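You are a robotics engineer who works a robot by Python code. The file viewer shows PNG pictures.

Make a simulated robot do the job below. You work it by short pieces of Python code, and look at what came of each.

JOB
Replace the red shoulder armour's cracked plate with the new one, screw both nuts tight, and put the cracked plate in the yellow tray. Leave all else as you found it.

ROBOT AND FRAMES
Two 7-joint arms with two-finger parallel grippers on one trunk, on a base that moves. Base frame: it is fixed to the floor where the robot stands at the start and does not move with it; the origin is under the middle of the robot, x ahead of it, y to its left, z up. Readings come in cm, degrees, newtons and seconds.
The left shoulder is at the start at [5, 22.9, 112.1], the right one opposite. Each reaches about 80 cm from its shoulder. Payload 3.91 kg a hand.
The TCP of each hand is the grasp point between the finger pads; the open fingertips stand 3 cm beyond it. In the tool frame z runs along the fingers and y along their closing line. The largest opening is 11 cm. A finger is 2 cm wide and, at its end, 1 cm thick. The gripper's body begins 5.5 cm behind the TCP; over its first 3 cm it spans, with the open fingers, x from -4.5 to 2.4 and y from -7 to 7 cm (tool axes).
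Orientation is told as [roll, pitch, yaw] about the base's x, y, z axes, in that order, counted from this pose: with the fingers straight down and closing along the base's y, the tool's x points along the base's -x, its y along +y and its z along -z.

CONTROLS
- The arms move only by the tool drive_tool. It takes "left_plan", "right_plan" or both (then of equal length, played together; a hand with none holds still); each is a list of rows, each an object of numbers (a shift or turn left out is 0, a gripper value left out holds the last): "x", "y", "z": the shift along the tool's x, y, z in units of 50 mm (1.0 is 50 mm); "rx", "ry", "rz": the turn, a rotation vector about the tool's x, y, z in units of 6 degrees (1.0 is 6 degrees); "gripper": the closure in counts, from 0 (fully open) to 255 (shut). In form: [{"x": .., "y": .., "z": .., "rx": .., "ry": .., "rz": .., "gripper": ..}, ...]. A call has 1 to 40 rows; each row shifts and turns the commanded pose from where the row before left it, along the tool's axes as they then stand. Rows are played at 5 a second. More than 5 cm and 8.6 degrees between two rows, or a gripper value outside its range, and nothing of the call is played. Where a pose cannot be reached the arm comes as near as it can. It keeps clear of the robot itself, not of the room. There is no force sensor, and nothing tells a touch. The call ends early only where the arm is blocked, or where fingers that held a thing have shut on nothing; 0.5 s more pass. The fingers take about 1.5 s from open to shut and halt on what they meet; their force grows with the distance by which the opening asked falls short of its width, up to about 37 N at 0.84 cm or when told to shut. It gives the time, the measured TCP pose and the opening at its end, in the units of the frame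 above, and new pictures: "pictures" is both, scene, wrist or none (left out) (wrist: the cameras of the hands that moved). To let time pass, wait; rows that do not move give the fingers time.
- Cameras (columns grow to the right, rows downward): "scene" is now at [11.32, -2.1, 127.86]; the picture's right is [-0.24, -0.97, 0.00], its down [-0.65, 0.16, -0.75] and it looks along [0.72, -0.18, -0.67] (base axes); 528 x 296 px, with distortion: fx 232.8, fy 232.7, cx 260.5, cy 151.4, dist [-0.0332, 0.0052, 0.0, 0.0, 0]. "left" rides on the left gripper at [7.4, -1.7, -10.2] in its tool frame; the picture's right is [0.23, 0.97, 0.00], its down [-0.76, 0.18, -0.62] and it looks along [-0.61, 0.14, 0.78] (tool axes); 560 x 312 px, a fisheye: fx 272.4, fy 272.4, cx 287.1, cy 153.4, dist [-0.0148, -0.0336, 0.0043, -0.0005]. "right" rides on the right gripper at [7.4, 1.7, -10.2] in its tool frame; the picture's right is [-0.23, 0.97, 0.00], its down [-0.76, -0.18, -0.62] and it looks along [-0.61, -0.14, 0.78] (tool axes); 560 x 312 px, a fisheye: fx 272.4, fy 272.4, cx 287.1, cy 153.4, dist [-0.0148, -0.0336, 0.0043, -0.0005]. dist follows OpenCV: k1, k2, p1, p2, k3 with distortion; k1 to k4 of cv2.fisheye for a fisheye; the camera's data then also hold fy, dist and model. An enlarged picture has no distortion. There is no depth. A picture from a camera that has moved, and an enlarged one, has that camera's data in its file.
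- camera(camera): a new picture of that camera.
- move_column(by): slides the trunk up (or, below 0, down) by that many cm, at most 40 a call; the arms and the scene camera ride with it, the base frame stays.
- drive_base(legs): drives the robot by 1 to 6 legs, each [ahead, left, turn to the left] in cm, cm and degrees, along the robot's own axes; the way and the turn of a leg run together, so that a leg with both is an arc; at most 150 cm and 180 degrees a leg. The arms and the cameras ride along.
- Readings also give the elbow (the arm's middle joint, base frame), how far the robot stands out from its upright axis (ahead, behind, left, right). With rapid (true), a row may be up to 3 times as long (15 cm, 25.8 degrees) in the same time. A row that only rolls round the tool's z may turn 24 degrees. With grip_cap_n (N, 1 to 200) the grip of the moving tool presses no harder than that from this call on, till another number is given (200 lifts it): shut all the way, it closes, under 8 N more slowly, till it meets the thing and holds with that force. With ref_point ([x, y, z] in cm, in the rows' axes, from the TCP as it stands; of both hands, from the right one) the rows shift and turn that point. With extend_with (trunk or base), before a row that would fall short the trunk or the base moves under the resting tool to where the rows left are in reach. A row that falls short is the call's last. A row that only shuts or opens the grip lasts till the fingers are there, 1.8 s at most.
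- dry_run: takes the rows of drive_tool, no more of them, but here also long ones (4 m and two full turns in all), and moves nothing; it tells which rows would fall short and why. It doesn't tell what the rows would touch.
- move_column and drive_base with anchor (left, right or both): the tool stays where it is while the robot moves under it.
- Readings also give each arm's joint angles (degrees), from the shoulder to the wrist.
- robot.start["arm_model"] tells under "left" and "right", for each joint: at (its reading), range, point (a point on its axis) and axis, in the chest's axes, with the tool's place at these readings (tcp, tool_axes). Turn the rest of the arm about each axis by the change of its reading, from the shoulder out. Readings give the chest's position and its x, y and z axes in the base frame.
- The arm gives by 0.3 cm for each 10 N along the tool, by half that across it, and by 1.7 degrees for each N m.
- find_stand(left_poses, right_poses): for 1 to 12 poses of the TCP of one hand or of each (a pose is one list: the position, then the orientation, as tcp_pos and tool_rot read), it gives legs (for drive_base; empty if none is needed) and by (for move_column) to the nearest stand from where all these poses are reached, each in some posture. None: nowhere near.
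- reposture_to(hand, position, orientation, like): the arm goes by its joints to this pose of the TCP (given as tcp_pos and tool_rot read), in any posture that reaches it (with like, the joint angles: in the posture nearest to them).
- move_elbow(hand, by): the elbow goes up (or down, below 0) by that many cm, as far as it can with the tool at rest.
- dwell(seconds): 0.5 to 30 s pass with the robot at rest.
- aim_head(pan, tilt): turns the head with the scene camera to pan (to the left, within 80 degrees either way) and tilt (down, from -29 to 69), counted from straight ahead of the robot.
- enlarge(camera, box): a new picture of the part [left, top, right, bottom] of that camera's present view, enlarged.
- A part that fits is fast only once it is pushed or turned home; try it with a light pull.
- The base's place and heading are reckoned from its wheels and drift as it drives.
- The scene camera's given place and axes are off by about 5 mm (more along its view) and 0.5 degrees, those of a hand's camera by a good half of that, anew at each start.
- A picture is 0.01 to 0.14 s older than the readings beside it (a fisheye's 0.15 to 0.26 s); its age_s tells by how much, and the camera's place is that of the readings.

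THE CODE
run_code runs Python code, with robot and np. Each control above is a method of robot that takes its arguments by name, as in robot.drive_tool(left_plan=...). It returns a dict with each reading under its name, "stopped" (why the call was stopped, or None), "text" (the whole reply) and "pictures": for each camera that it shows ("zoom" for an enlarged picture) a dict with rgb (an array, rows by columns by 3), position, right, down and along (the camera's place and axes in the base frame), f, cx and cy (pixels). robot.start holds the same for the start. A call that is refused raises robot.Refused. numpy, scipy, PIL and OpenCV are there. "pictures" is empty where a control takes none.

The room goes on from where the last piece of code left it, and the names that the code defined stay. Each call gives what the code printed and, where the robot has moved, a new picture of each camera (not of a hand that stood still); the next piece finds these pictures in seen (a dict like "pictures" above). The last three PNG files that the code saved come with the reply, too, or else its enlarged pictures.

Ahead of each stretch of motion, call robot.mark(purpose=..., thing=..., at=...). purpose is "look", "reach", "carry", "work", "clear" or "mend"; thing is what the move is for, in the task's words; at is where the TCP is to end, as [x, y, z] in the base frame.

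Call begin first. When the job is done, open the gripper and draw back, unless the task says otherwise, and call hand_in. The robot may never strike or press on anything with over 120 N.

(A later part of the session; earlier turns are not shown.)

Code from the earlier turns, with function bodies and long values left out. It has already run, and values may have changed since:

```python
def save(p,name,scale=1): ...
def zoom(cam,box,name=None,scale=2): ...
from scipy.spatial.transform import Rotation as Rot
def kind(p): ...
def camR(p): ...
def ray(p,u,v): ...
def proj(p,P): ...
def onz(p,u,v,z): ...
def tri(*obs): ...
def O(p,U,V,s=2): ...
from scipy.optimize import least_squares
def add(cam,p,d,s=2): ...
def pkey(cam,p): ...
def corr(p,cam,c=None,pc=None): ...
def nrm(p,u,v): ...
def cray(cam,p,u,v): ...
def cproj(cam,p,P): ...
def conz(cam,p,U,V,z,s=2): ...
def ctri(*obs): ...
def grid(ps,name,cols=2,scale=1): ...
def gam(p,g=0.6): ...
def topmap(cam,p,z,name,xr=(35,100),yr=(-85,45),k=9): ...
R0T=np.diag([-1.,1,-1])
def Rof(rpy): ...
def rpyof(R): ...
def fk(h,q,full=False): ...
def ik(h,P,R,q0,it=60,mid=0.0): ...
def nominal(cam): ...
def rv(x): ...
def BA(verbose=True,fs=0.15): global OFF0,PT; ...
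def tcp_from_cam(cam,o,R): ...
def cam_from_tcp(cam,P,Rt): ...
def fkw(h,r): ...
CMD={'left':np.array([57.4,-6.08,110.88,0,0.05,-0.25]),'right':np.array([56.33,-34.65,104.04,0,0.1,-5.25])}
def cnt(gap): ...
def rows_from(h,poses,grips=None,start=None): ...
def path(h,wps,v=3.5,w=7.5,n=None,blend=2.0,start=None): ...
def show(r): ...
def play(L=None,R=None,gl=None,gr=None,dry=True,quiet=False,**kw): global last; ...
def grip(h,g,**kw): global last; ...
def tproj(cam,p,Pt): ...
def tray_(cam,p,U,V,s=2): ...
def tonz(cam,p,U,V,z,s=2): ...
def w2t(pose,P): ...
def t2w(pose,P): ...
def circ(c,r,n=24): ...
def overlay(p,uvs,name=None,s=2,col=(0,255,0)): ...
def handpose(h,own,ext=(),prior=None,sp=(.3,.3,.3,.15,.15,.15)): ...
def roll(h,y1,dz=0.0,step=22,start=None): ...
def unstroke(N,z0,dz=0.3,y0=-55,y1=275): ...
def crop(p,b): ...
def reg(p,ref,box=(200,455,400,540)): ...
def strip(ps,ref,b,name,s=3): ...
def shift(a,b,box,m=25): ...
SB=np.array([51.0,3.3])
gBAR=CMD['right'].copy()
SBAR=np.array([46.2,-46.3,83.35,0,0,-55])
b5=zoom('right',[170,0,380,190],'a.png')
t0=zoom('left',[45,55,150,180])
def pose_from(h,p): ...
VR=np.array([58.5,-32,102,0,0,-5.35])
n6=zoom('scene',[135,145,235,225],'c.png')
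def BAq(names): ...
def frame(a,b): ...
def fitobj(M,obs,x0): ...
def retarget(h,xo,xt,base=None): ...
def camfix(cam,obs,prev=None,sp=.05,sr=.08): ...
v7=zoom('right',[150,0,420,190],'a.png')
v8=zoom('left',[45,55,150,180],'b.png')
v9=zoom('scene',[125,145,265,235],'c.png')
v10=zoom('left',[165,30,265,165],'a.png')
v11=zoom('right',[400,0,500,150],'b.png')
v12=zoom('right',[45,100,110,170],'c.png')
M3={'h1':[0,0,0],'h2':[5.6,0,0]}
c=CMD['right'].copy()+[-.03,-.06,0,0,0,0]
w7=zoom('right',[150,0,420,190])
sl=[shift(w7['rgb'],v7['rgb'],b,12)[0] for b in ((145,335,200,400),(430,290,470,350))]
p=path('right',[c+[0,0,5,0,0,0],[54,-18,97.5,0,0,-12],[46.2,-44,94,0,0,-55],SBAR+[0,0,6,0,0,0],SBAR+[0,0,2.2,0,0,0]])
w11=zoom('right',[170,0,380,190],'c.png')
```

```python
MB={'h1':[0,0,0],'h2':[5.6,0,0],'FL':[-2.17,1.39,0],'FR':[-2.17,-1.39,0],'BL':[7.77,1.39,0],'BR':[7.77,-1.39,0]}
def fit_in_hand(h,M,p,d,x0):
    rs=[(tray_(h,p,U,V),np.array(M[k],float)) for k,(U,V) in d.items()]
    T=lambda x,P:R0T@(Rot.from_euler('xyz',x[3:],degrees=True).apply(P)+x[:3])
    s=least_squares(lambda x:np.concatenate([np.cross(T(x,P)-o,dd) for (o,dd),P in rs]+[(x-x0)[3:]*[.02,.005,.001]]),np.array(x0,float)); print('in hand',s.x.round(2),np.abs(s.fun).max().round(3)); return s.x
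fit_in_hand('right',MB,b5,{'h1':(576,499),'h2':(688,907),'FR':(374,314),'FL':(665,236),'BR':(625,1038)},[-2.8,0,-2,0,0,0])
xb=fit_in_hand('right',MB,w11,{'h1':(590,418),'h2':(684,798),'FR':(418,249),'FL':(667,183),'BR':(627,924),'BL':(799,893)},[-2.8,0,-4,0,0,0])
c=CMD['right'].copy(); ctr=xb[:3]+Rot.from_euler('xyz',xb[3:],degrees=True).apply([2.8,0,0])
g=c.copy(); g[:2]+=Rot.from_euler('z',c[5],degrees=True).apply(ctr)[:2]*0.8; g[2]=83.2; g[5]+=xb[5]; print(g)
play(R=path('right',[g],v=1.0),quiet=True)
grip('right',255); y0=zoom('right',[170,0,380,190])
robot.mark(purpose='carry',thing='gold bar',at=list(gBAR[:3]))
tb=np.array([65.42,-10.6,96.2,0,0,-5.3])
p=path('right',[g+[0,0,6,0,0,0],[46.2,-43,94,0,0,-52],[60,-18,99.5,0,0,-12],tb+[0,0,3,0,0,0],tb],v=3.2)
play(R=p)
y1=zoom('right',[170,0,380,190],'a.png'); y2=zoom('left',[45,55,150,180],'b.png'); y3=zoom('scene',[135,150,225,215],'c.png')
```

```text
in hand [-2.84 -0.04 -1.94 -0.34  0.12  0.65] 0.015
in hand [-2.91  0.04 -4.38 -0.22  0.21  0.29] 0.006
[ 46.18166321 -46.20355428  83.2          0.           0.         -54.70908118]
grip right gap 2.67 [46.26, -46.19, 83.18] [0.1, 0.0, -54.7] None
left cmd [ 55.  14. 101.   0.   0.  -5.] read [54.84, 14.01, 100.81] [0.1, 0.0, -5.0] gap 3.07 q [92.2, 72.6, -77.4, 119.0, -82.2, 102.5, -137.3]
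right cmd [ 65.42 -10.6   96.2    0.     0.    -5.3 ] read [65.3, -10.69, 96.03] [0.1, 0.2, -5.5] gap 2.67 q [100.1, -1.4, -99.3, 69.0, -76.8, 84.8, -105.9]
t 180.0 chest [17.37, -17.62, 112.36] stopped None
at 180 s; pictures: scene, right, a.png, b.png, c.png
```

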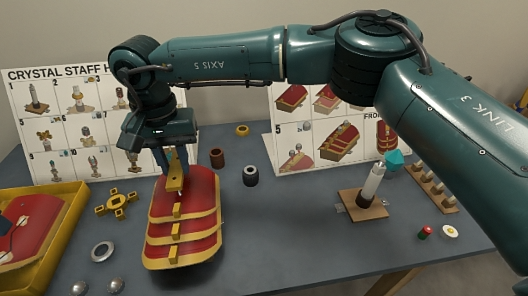

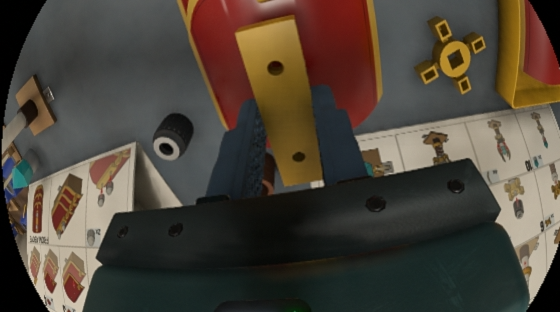

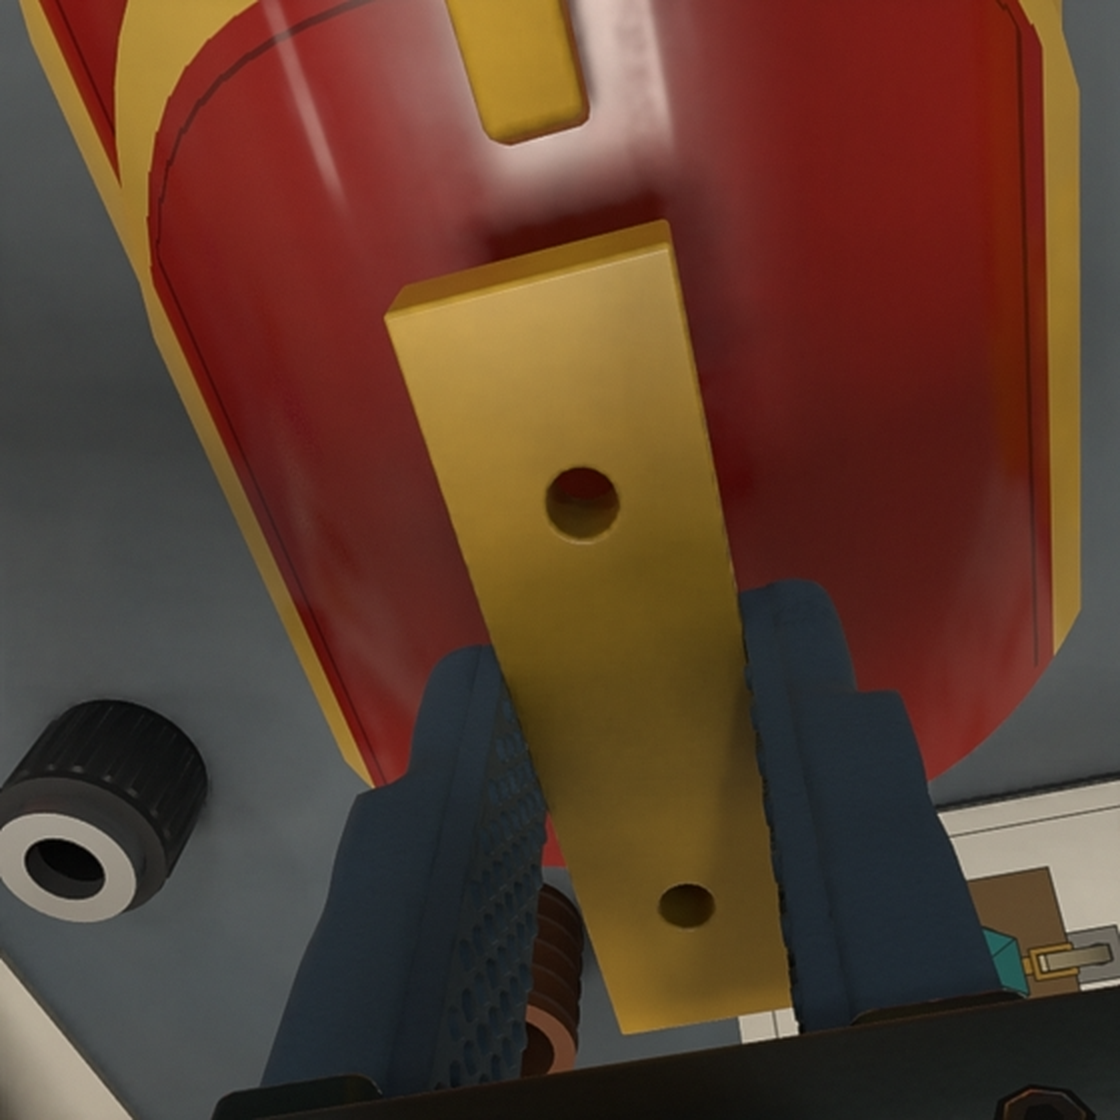

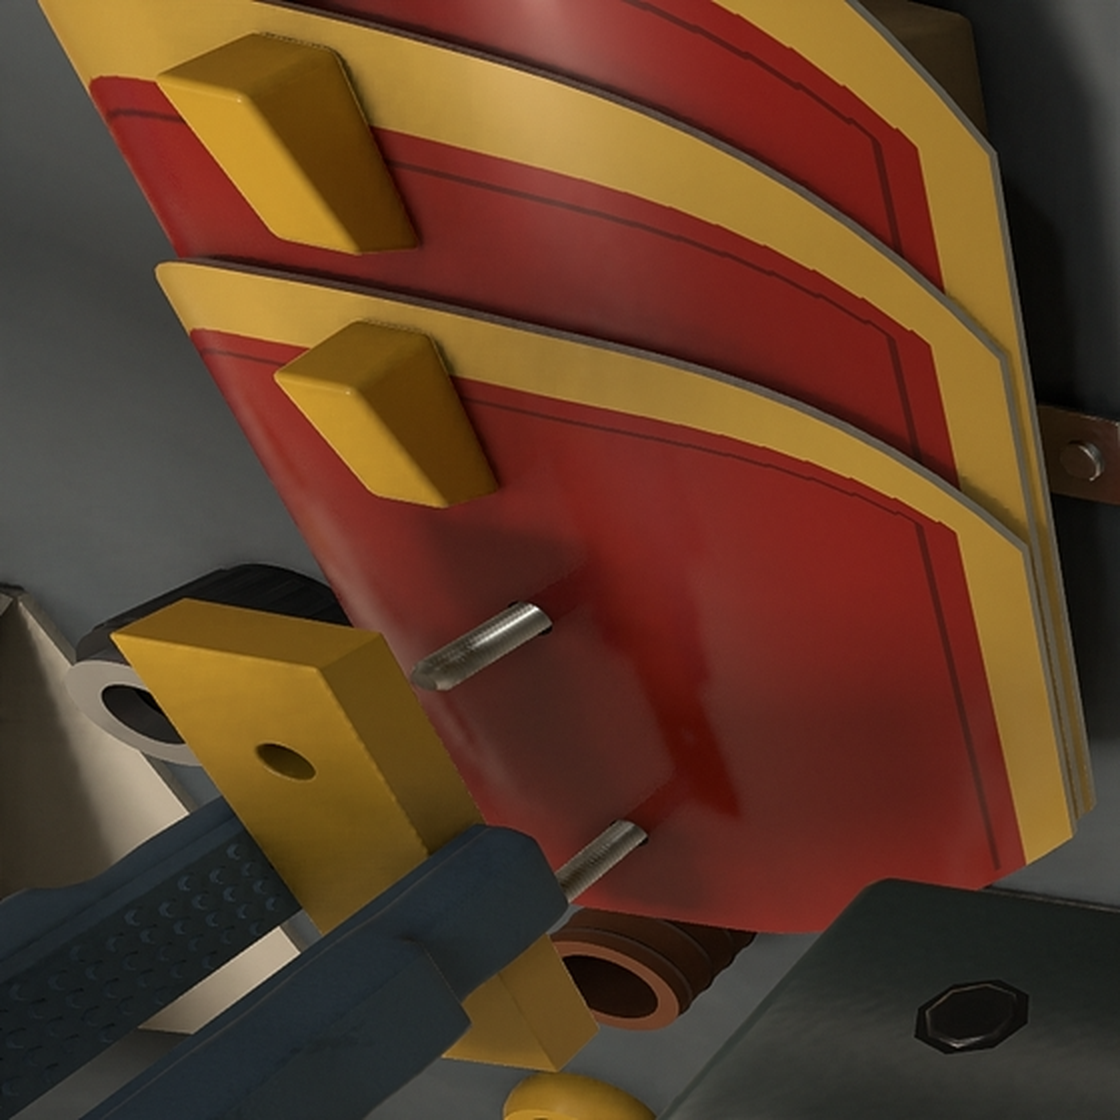

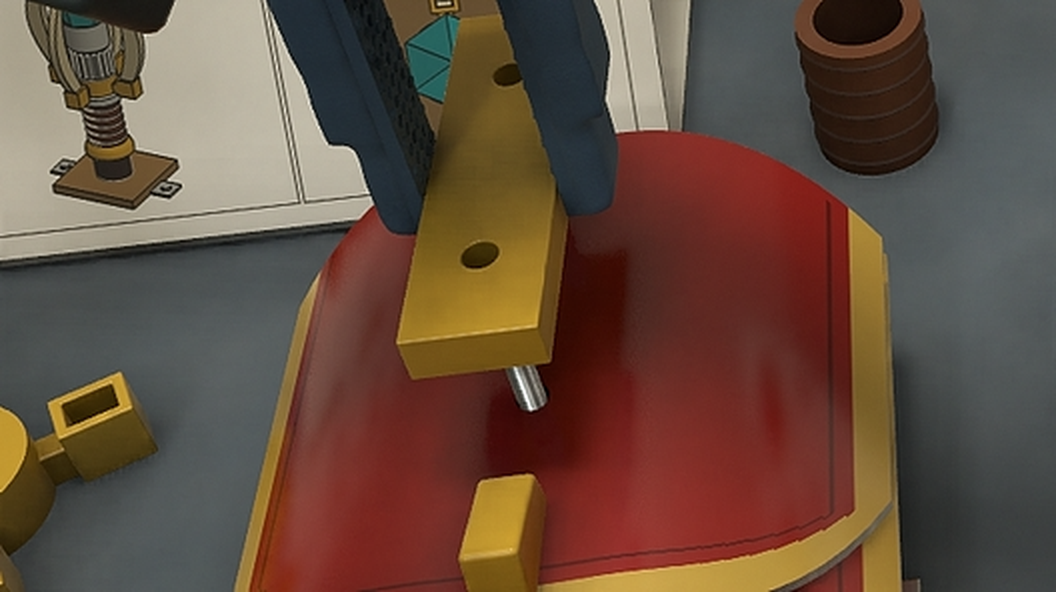

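```python
y4=zoom('right',[405,0,500,100],'a.png'); y5=zoom('right',[25,65,90,135],'b.png')
camfix('left',[(y2,{'stA':(425,680),'blk':(148,713),'brown':(605,985)})],v8,.03,.03)
camfix('scene',[(y3,{'brown':(858,13),'xR_tb':(121,371),'xR_tf':(134,403)})],None,.08,.08)
```

```text
left fix [ 0.01  0.01  0.    0.   -0.    0.01] [0.01 0.01 0.02]
scene fix [-0.04  0.02 -0.03  0.05  0.06 -0.02] [0.02 0.07 0.04]
at 180 s; pictures: a.png, b.png
```

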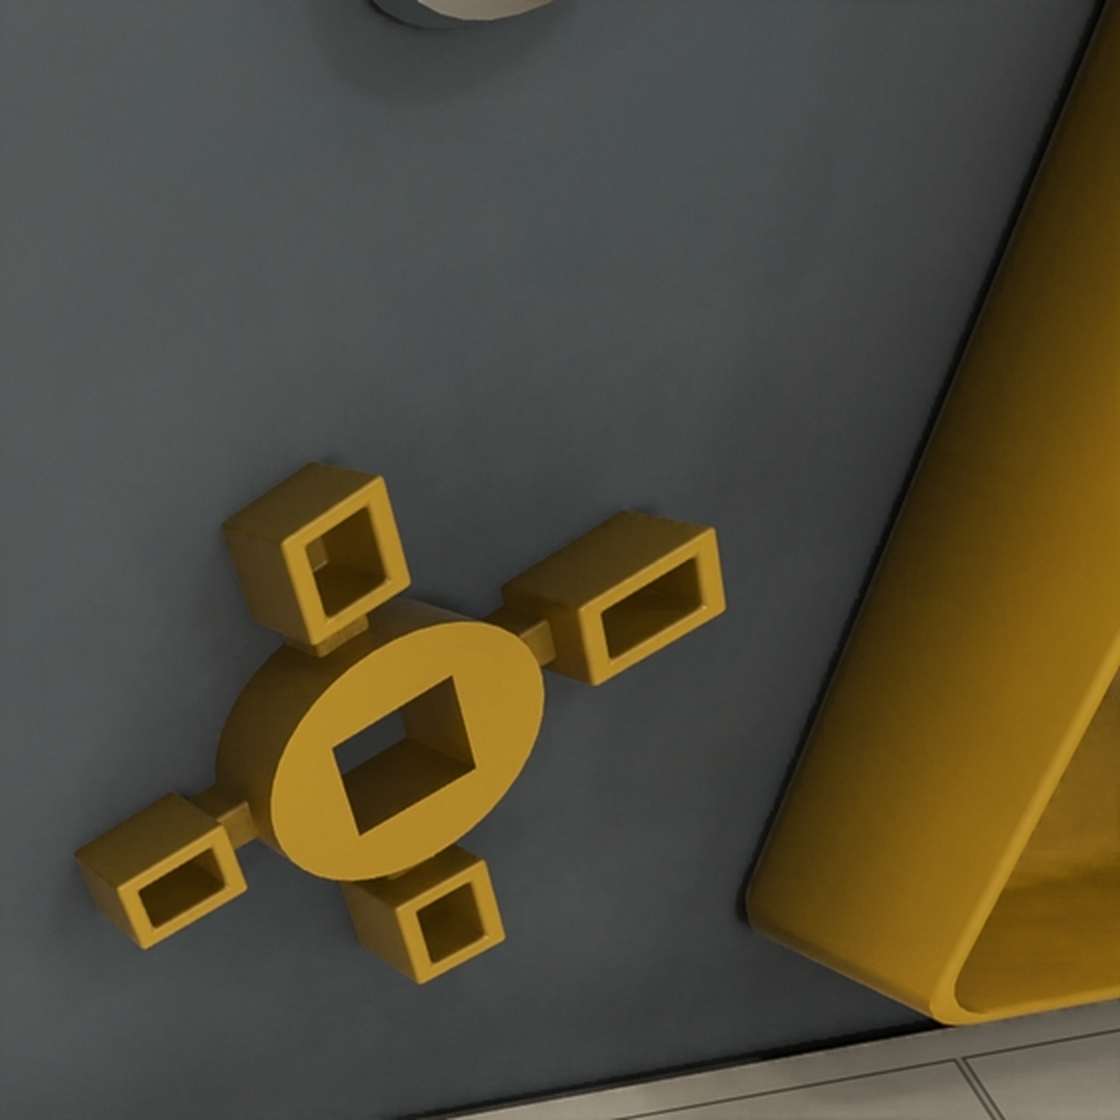

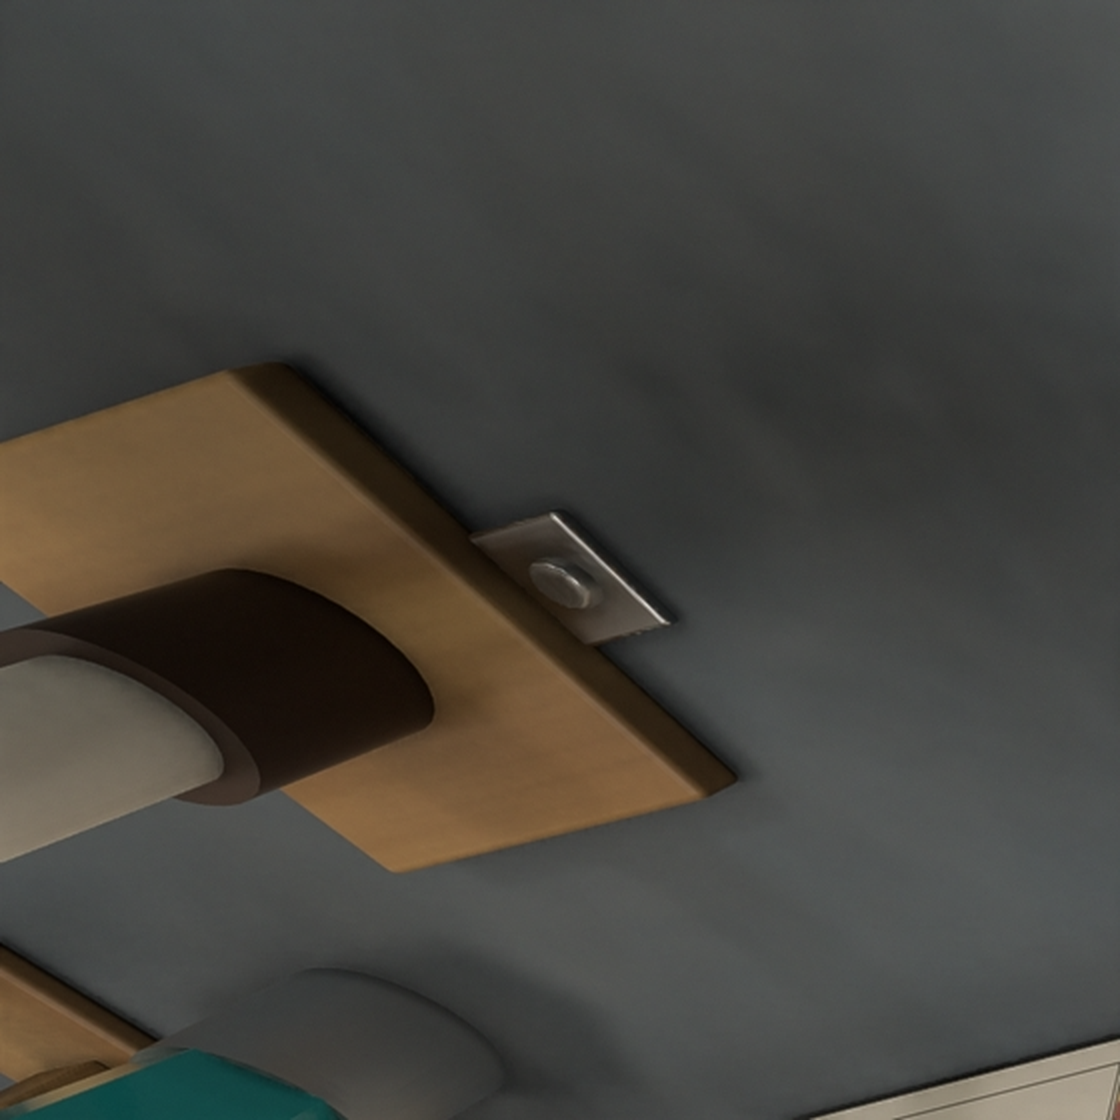

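```python
camfix('right',[(y1,{'blk':(64,867)}),(y4,{'sqFR':(331,747),'sqFL':(452,675),'sqBL':(476,768),'sqBR':(359,835),'xF_tl':(382,475),'xL_tf':(714,526),'xR_tb':(142,951),'xB_br':(421,985)}),(y5,{'brk1':(554,511),'brk2':(673,624)})],None,.12,.12)
xo=fitobj(MB,[('right',y1,{'h1':(582,504),'h2':(686,906),'FR':(385,320),'FL':(671,245),'BR':(622,1035)}),('left',y2,{'h1':(286,761),'FR':(111,634),'FL':(318,669),'BL':(558,1072)}),('scene',y3,{'h1':(480,254),'FL':(397,344),'FR':(538,327)})],[62.6,-10.3,94,0,0,-5])
```

```text
right fix [-0.15  0.1   0.01 -0.05  0.07  0.07] [0.04 0.01 0.   0.01 0.   0.01 0.01 0.03 0.02 0.03 0.04]
obj [ 62.62 -10.43  94.04  -0.56   0.09  -5.45] res [0.04 0.02 0.07 0.04 0.   0.02 0.03 0.04 0.01 0.19 0.22 0.23]
 h1-stA [ 0.03 -0.09  2.55]  h2-stB [-0.   -0.1   2.58]
at 180 s; pictures: none, as the robot has not moved
```

```python
c=CMD['right'].copy()
p=[c+[0,.07,-.5,0,0,.1],c+[0,.07,-1,0,0,.1]]; p+=path('right',[c+[0,.07,-1.95,0,0,.1]],v=0.35,blend=1,start=p[-1])
play(R=p)
y6=zoom('right',[170,0,380,190],'a.png'); y7=zoom('left',[45,55,150,180],'b.png')
```

```text
left cmd [ 55.  14. 101.   0.   0.  -5.] read [54.84, 14.0, 100.78] [0.1, 0.0, -5.0] gap 3.07 q [92.2, 72.6, -77.4, 119.0, -82.2, 102.5, -137.3]
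right cmd [ 65.42 -10.53  94.25   0.     0.    -5.2 ] read [65.55, -10.71, 94.1] [0.1, 0.2, -5.5] gap 2.67 q [98.3, -1.5, -100.4, 69.1, -78.1, 83.1, -105.7]
t 181.5 chest [17.38, -17.62, 112.35] stopped None
at 182 s; pictures: scene, right, a.png, b.png
```

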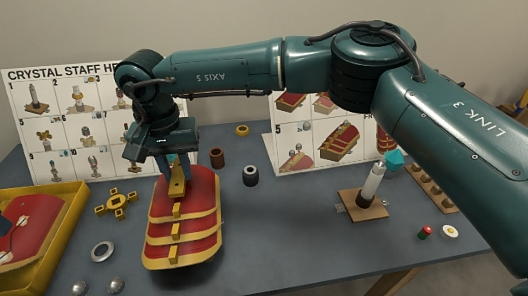

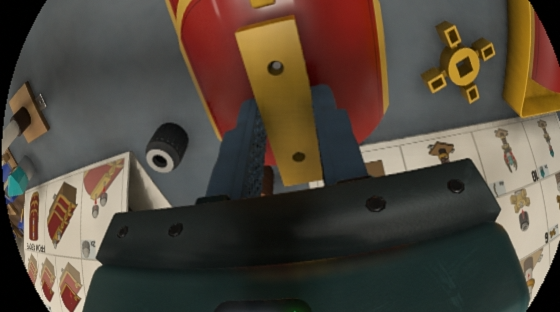

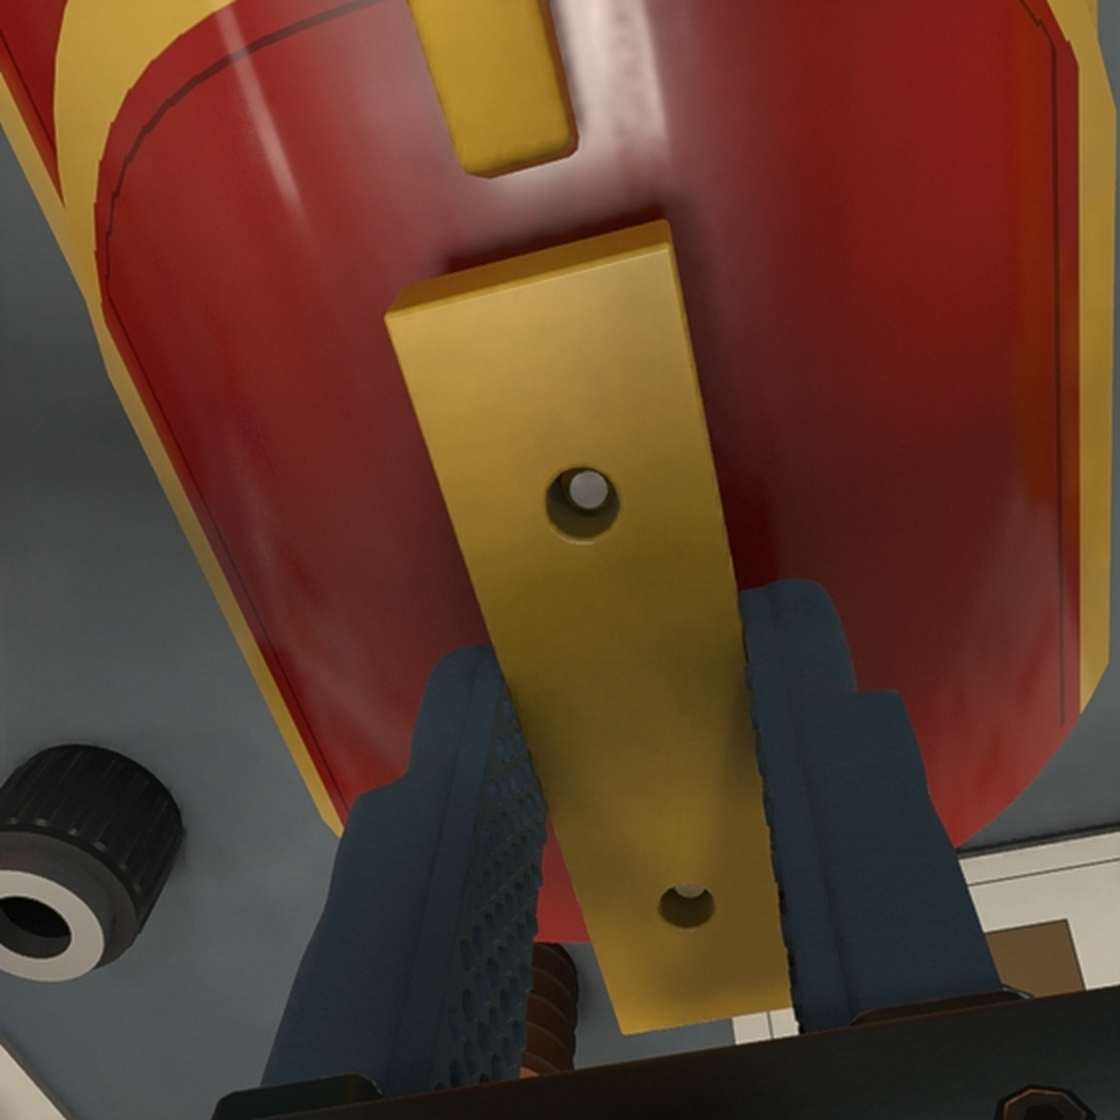

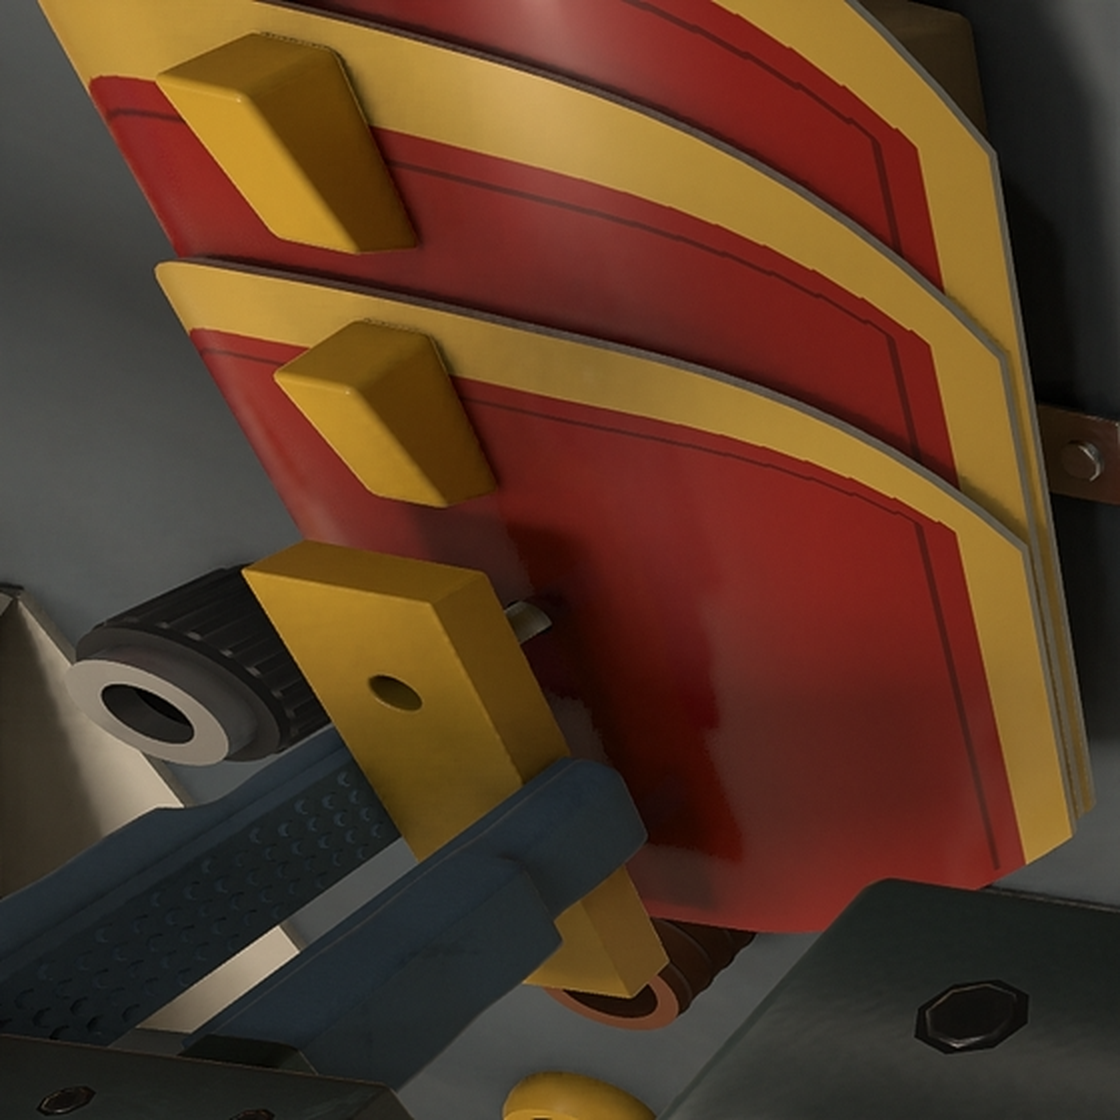

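```python
c=CMD['right'].copy()+[0,.03,0,0,0,0]; c[2]=92.33
play(R=path('right',[c],v=0.7)); y8=zoom('right',[170,0,380,190])
assert last['right_tcp_pos'][2]<92.6
robot.mark(purpose='clear',thing='gold bar',at=list(VR[:3]))
grip('right',cnt(4.2)); y9=zoom('right',[170,0,380,190],'a.png')
robot.mark(purpose='reach',thing='rear nut',at=[*SB,83.2])
q=path('right',[c+[0,0,5.5,0,0,0],[63,-18,101,0,0,-5.35],VR])
p=path('left',[[52,9,98,0,0,130],[*SB,92,0,0,175],[*SB,87,0,0,175]],w=8.3)
play(L=p,R=q,gl=cnt(3.9))
k0=zoom('left',[130,20,360,170]); overlay(k0,[tproj('left',k0,circ([0,0,87-81.3],1.33))],'b.png'); k1=zoom('right',[440,25,525,125],'c.png'); k1w=zoom('right',[150,0,440,190]); k1z=zoom('right',[475,40,530,125])
```

```text
left cmd [ 55.  14. 101.   0.   0.  -5.] read [54.81, 13.99, 100.8] [0.1, 0.0, -5.0] gap 3.07 q [92.2, 72.6, -77.4, 119.0, -82.2, 102.5, -137.3]
right cmd [ 65.42 -10.5   92.33   0.     0.    -5.2 ] read [65.39, -10.7, 92.4] [0.2, 0.0, -5.4] gap 2.67 q [96.7, -1.7, -101.5, 69.4, -79.4, 81.5, -105.3]
t 182.7 chest [17.35, -17.63, 112.36] stopped None
grip right gap 4.17 [65.36, -10.52, 92.2] [0.2, -0.1, -5.4] None
left cmd [ 51.    3.3  87.    0.    0.  175. ] read [51.03, 3.24, 86.76] [0.0, 0.0, 174.8] gap 4.01 q [80.2, 59.5, -93.2, 130.3, -101.4, 84.5, 66.6]
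right cmd [ 58.5  -32.   102.     0.     0.    -5.35] read [58.55, -32.11, 102.08] [0.2, 0.0, -5.4] gap 4.17 q [109.8, 40.8, -97.4, 110.1, -74.1, 90.1, -106.5]
t 189.1 chest [17.38, -17.62, 112.28] stopped None
at 189 s; pictures: scene, right, left, a.png, b.png, c.png
```

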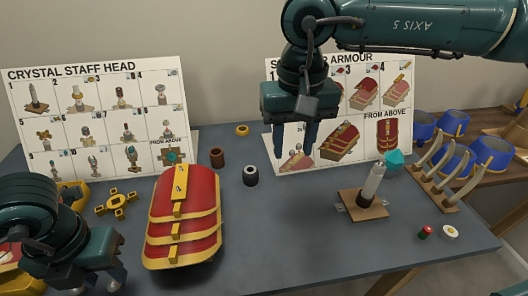

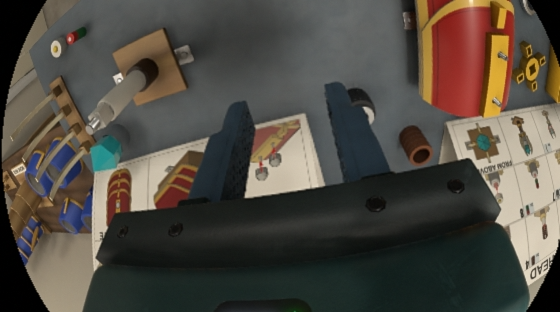

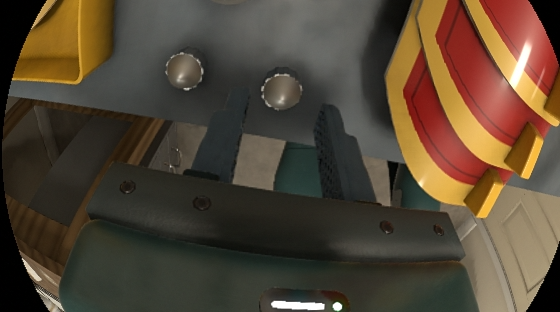

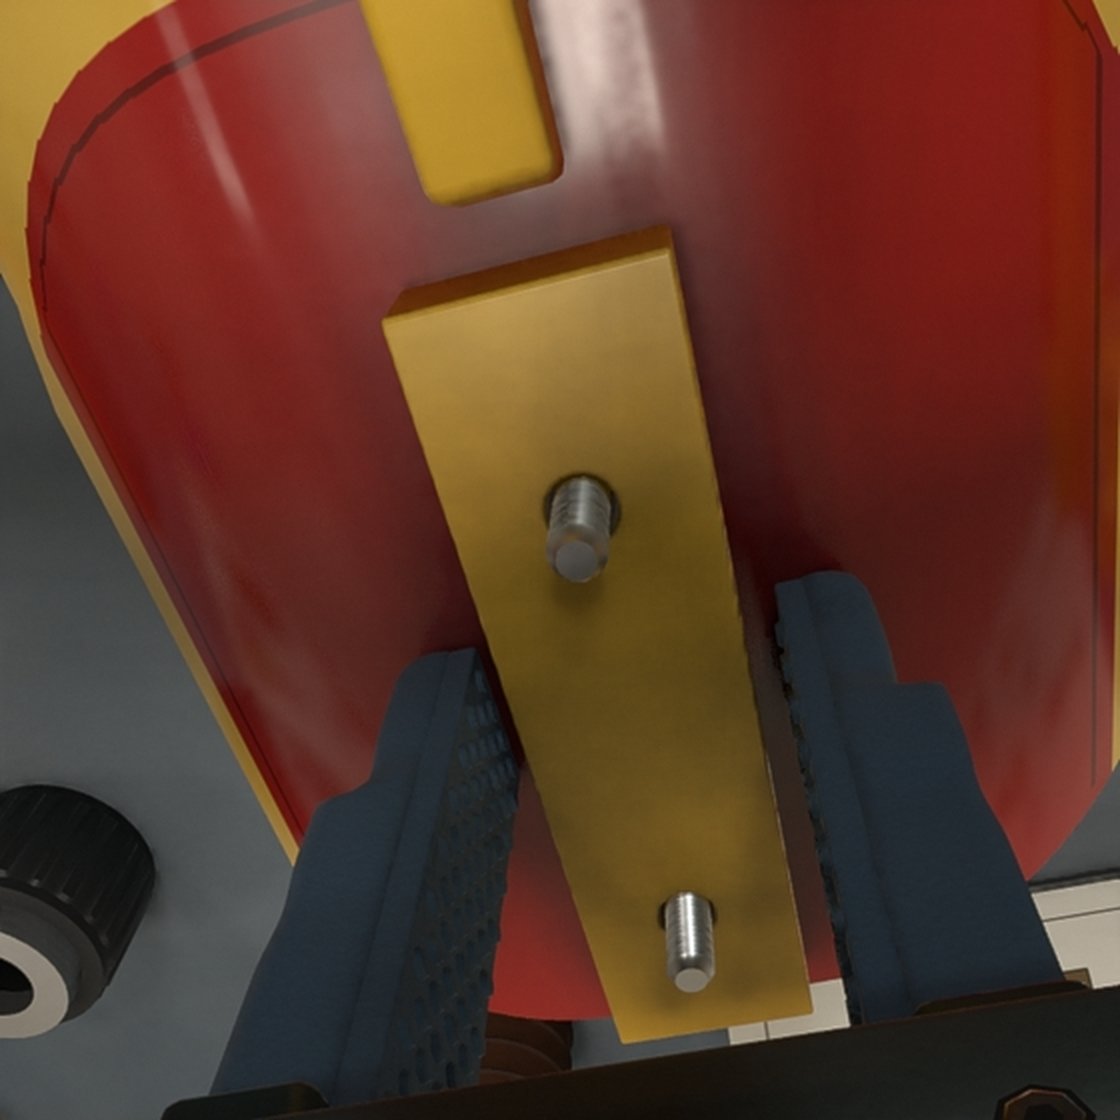

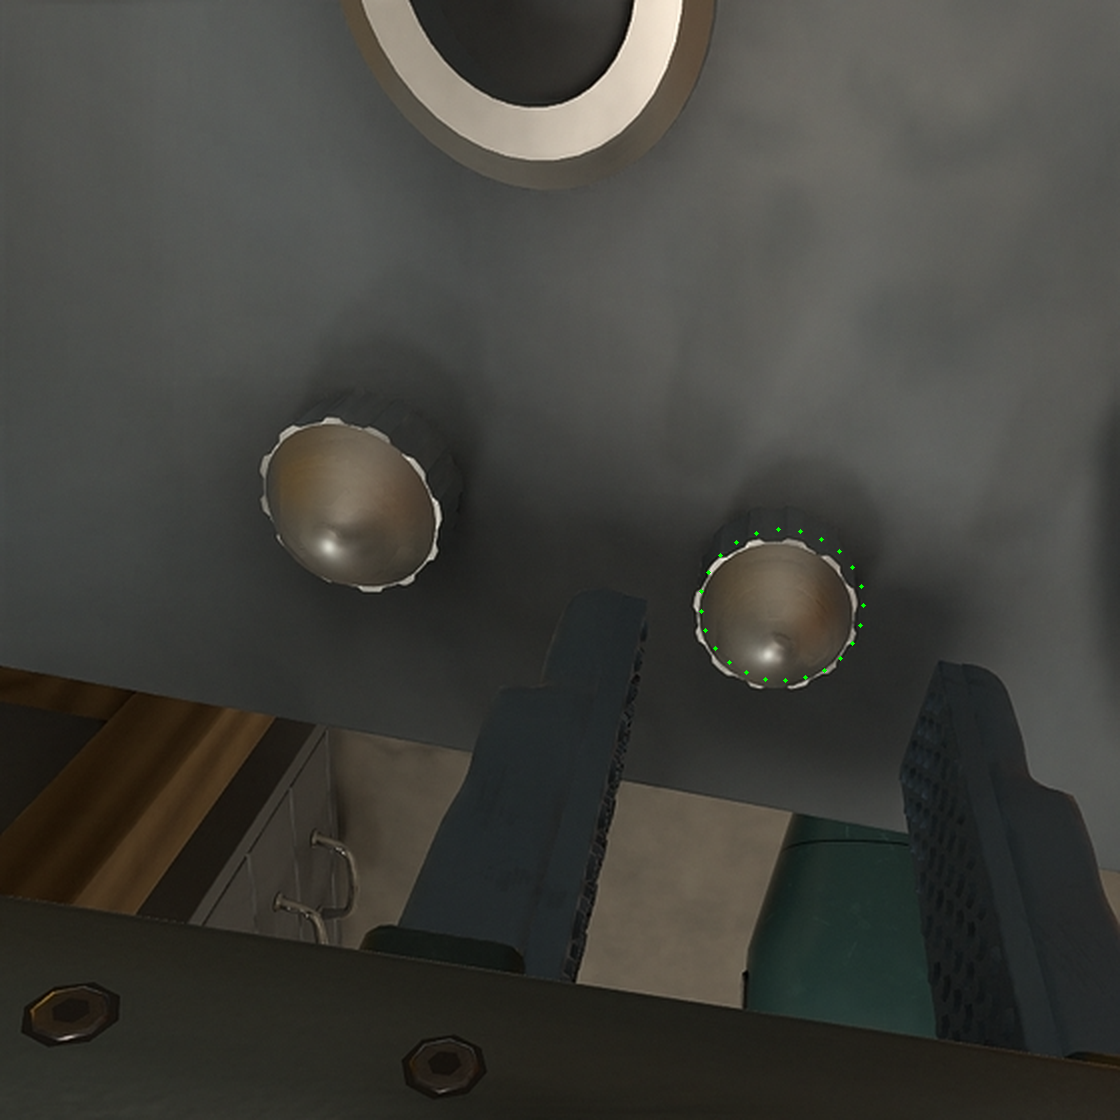

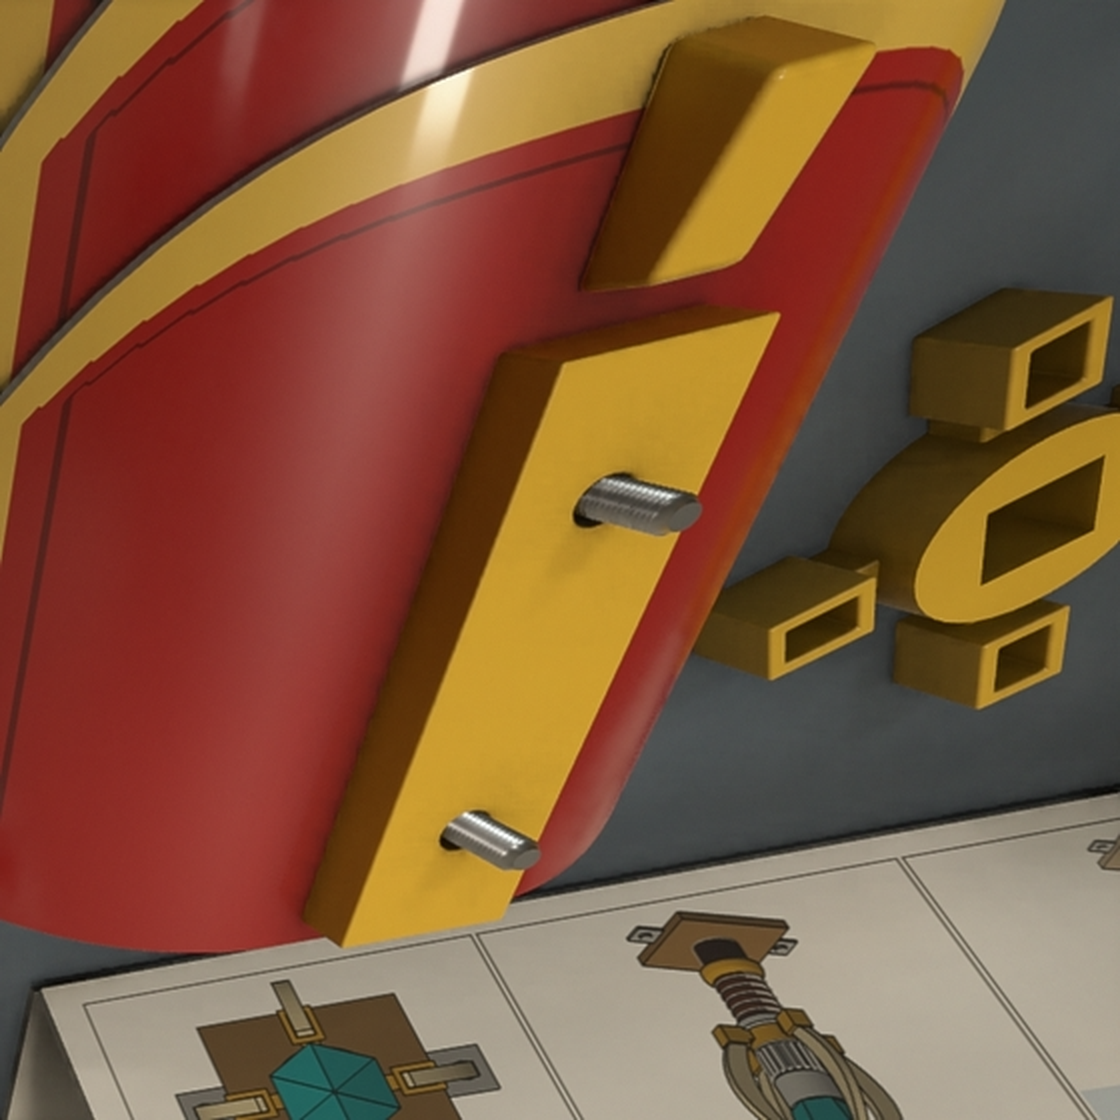

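```python
a=tonz('left',k0,776,614,86.8-81.3); b=tonz('left',k0,351,505,86.8-81.3); print(a,b)
cur=np.array([51.03,3.24,86.8,0,0,174.9]); PB=t2w(cur,a); PA=t2w(cur,b); print(PB,PA)
play(L=path('left',[[PB[0],PB[1],83.2,0,0,175]],v=1.3))
k2=zoom('left',[215,40,360,170],'a.png')
grip('left',255)
k3=zoom('left',[215,40,360,170]); overlay(k3,[tproj('left',k3,circ([0,0,1.8],1.3)),tproj('left',k3,circ([0,0,3.2],1.3))],'b.png');
```

```text
[-0.025 -0.09   5.5  ] [ 0.287 -6.735  5.5  ]
[51.01309946  3.33186605 81.3       ] [51.91456688  9.92282391 81.3       ]
left cmd [ 51.01   3.33  83.2    0.     0.   175.  ] read [51.05, 3.37, 82.95] [0.0, 0.0, 174.8] gap 4.01 q [75.5, 58.5, -95.7, 128.0, -107.4, 80.6, 66.3]
right cmd [ 58.5  -32.   102.     0.     0.    -5.35] read [58.55, -32.11, 102.09] [0.2, 0.0, -5.4] gap 4.17 q [109.8, 40.8, -97.4, 110.1, -74.1, 90.1, -106.5]
t 190.4 chest [17.38, -17.62, 112.28] stopped None
grip left gap 2.32 [51.04, 3.37, 82.95] [0.0, 0.0, 174.8] None
at 191 s; pictures: scene, left, a.png, b.png
```

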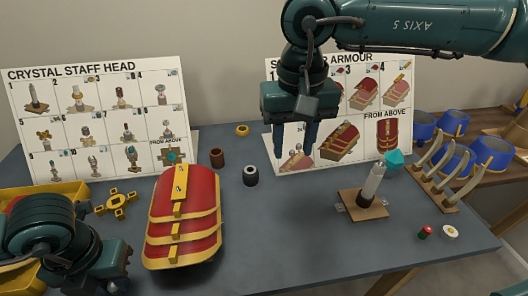

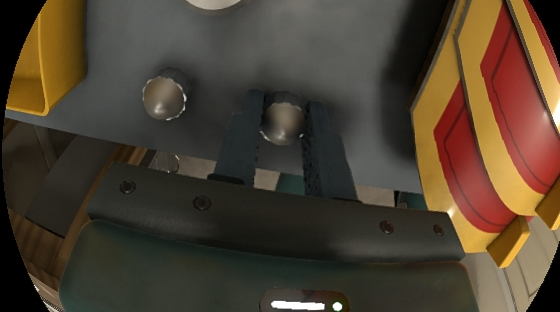

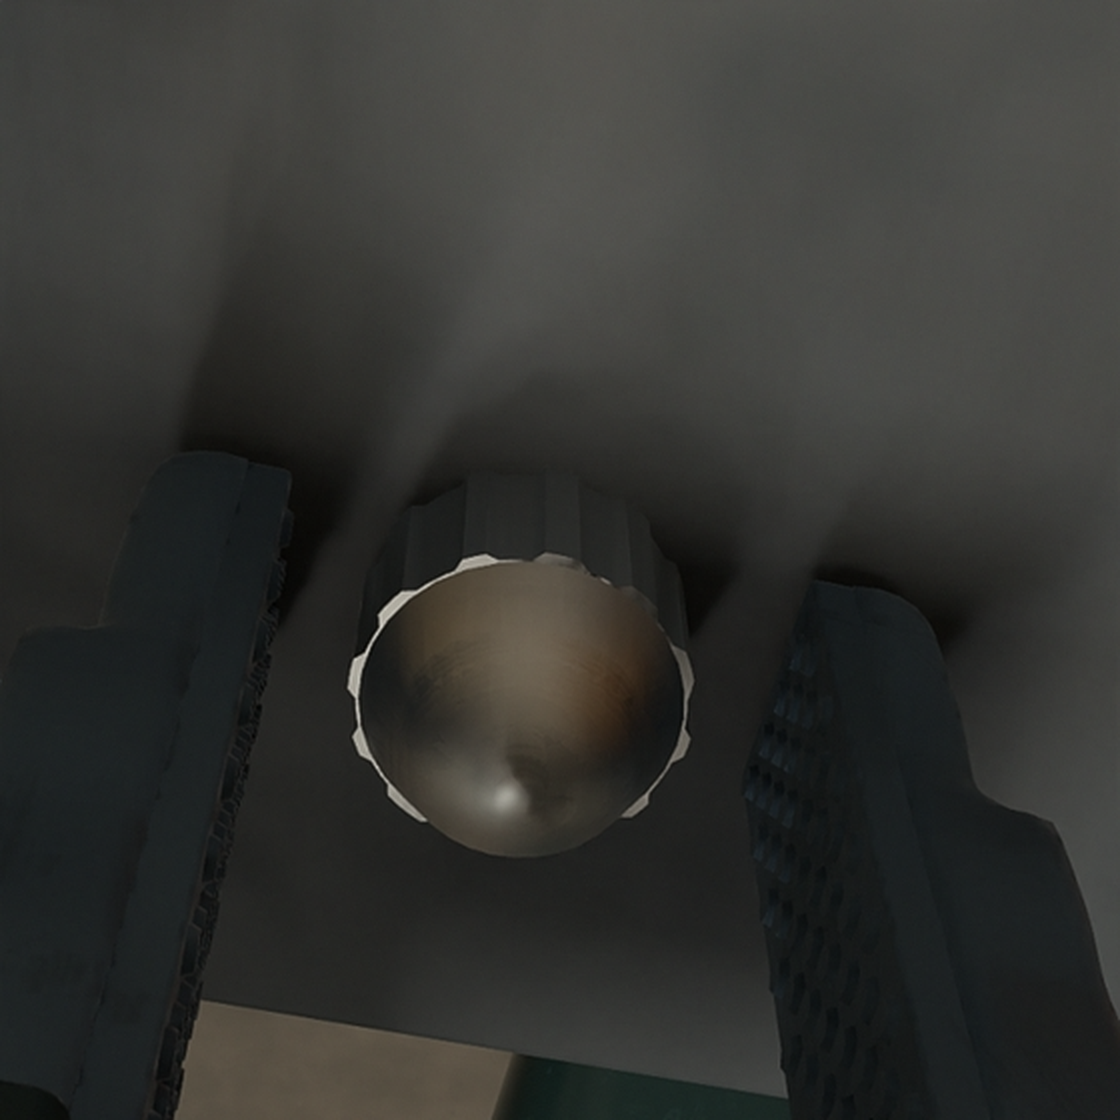

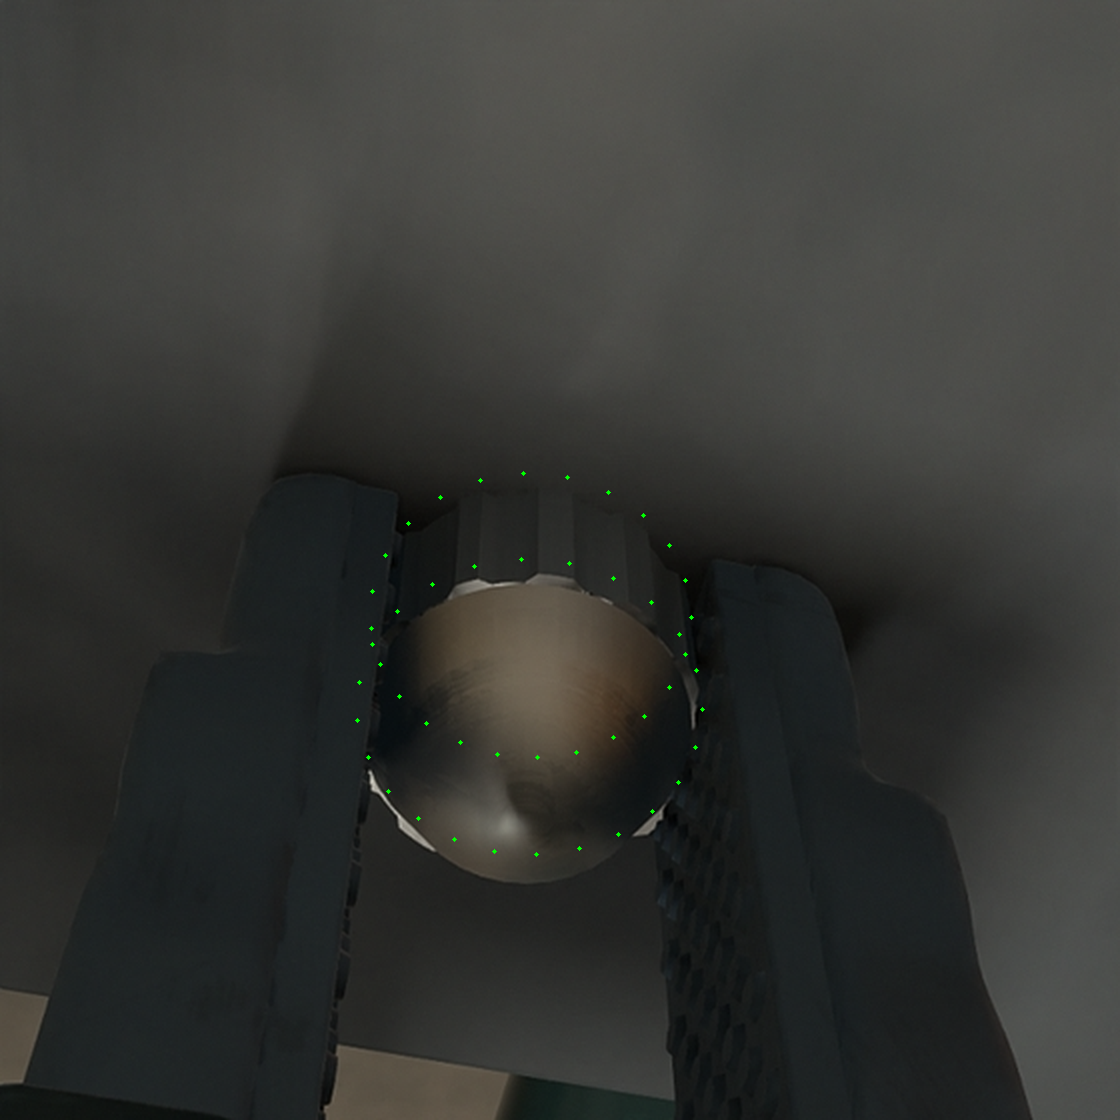

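```python
NB=PT['stB'][:2].copy(); NA=PT['stA'][:2].copy(); print(NA,NB)
def fw(y): return np.array([np.cos(np.radians(y)),np.sin(np.radians(y))])
t=NB-0.13*fw(283)
robot.mark(purpose='carry',thing='rear nut',at=[*NB,93.9])
c=CMD['left'].copy()
play(L=path('left',[c+[0,0,6,0,0,0],[54,3,97.5,0,0,200],[*t,98.3,0,0,278],[*t,95.9,0,0,283]],w=8.3))
k4=zoom('left',[215,40,360,170],'a.png'); k5=zoom('right',[475,40,530,125],'b.png'); k6=zoom('scene',[150,145,215,195],'c.png'); k4w=zoom('left',[170,0,460,170])
```

```text
[ 62.59579644 -10.34671012] [ 68.19762227 -10.86315721]
left cmd [ 68.17 -10.74  95.9    0.     0.   283.  ] read [68.3, -10.8, 95.66] [0.0, 0.2, -77.1] gap 2.32 q [92.8, 21.0, -89.3, 82.0, -87.7, 92.3, 164.2]
right cmd [ 58.5  -32.   102.     0.     0.    -5.35] read [58.55, -32.1, 102.08] [0.2, 0.0, -5.4] gap 4.17 q [109.9, 40.7, -97.3, 110.0, -73.9, 90.2, -106.5]
t 195.0 chest [17.51, -17.53, 112.06] stopped None
at 195 s; pictures: scene, left, a.png, b.png, c.png
```

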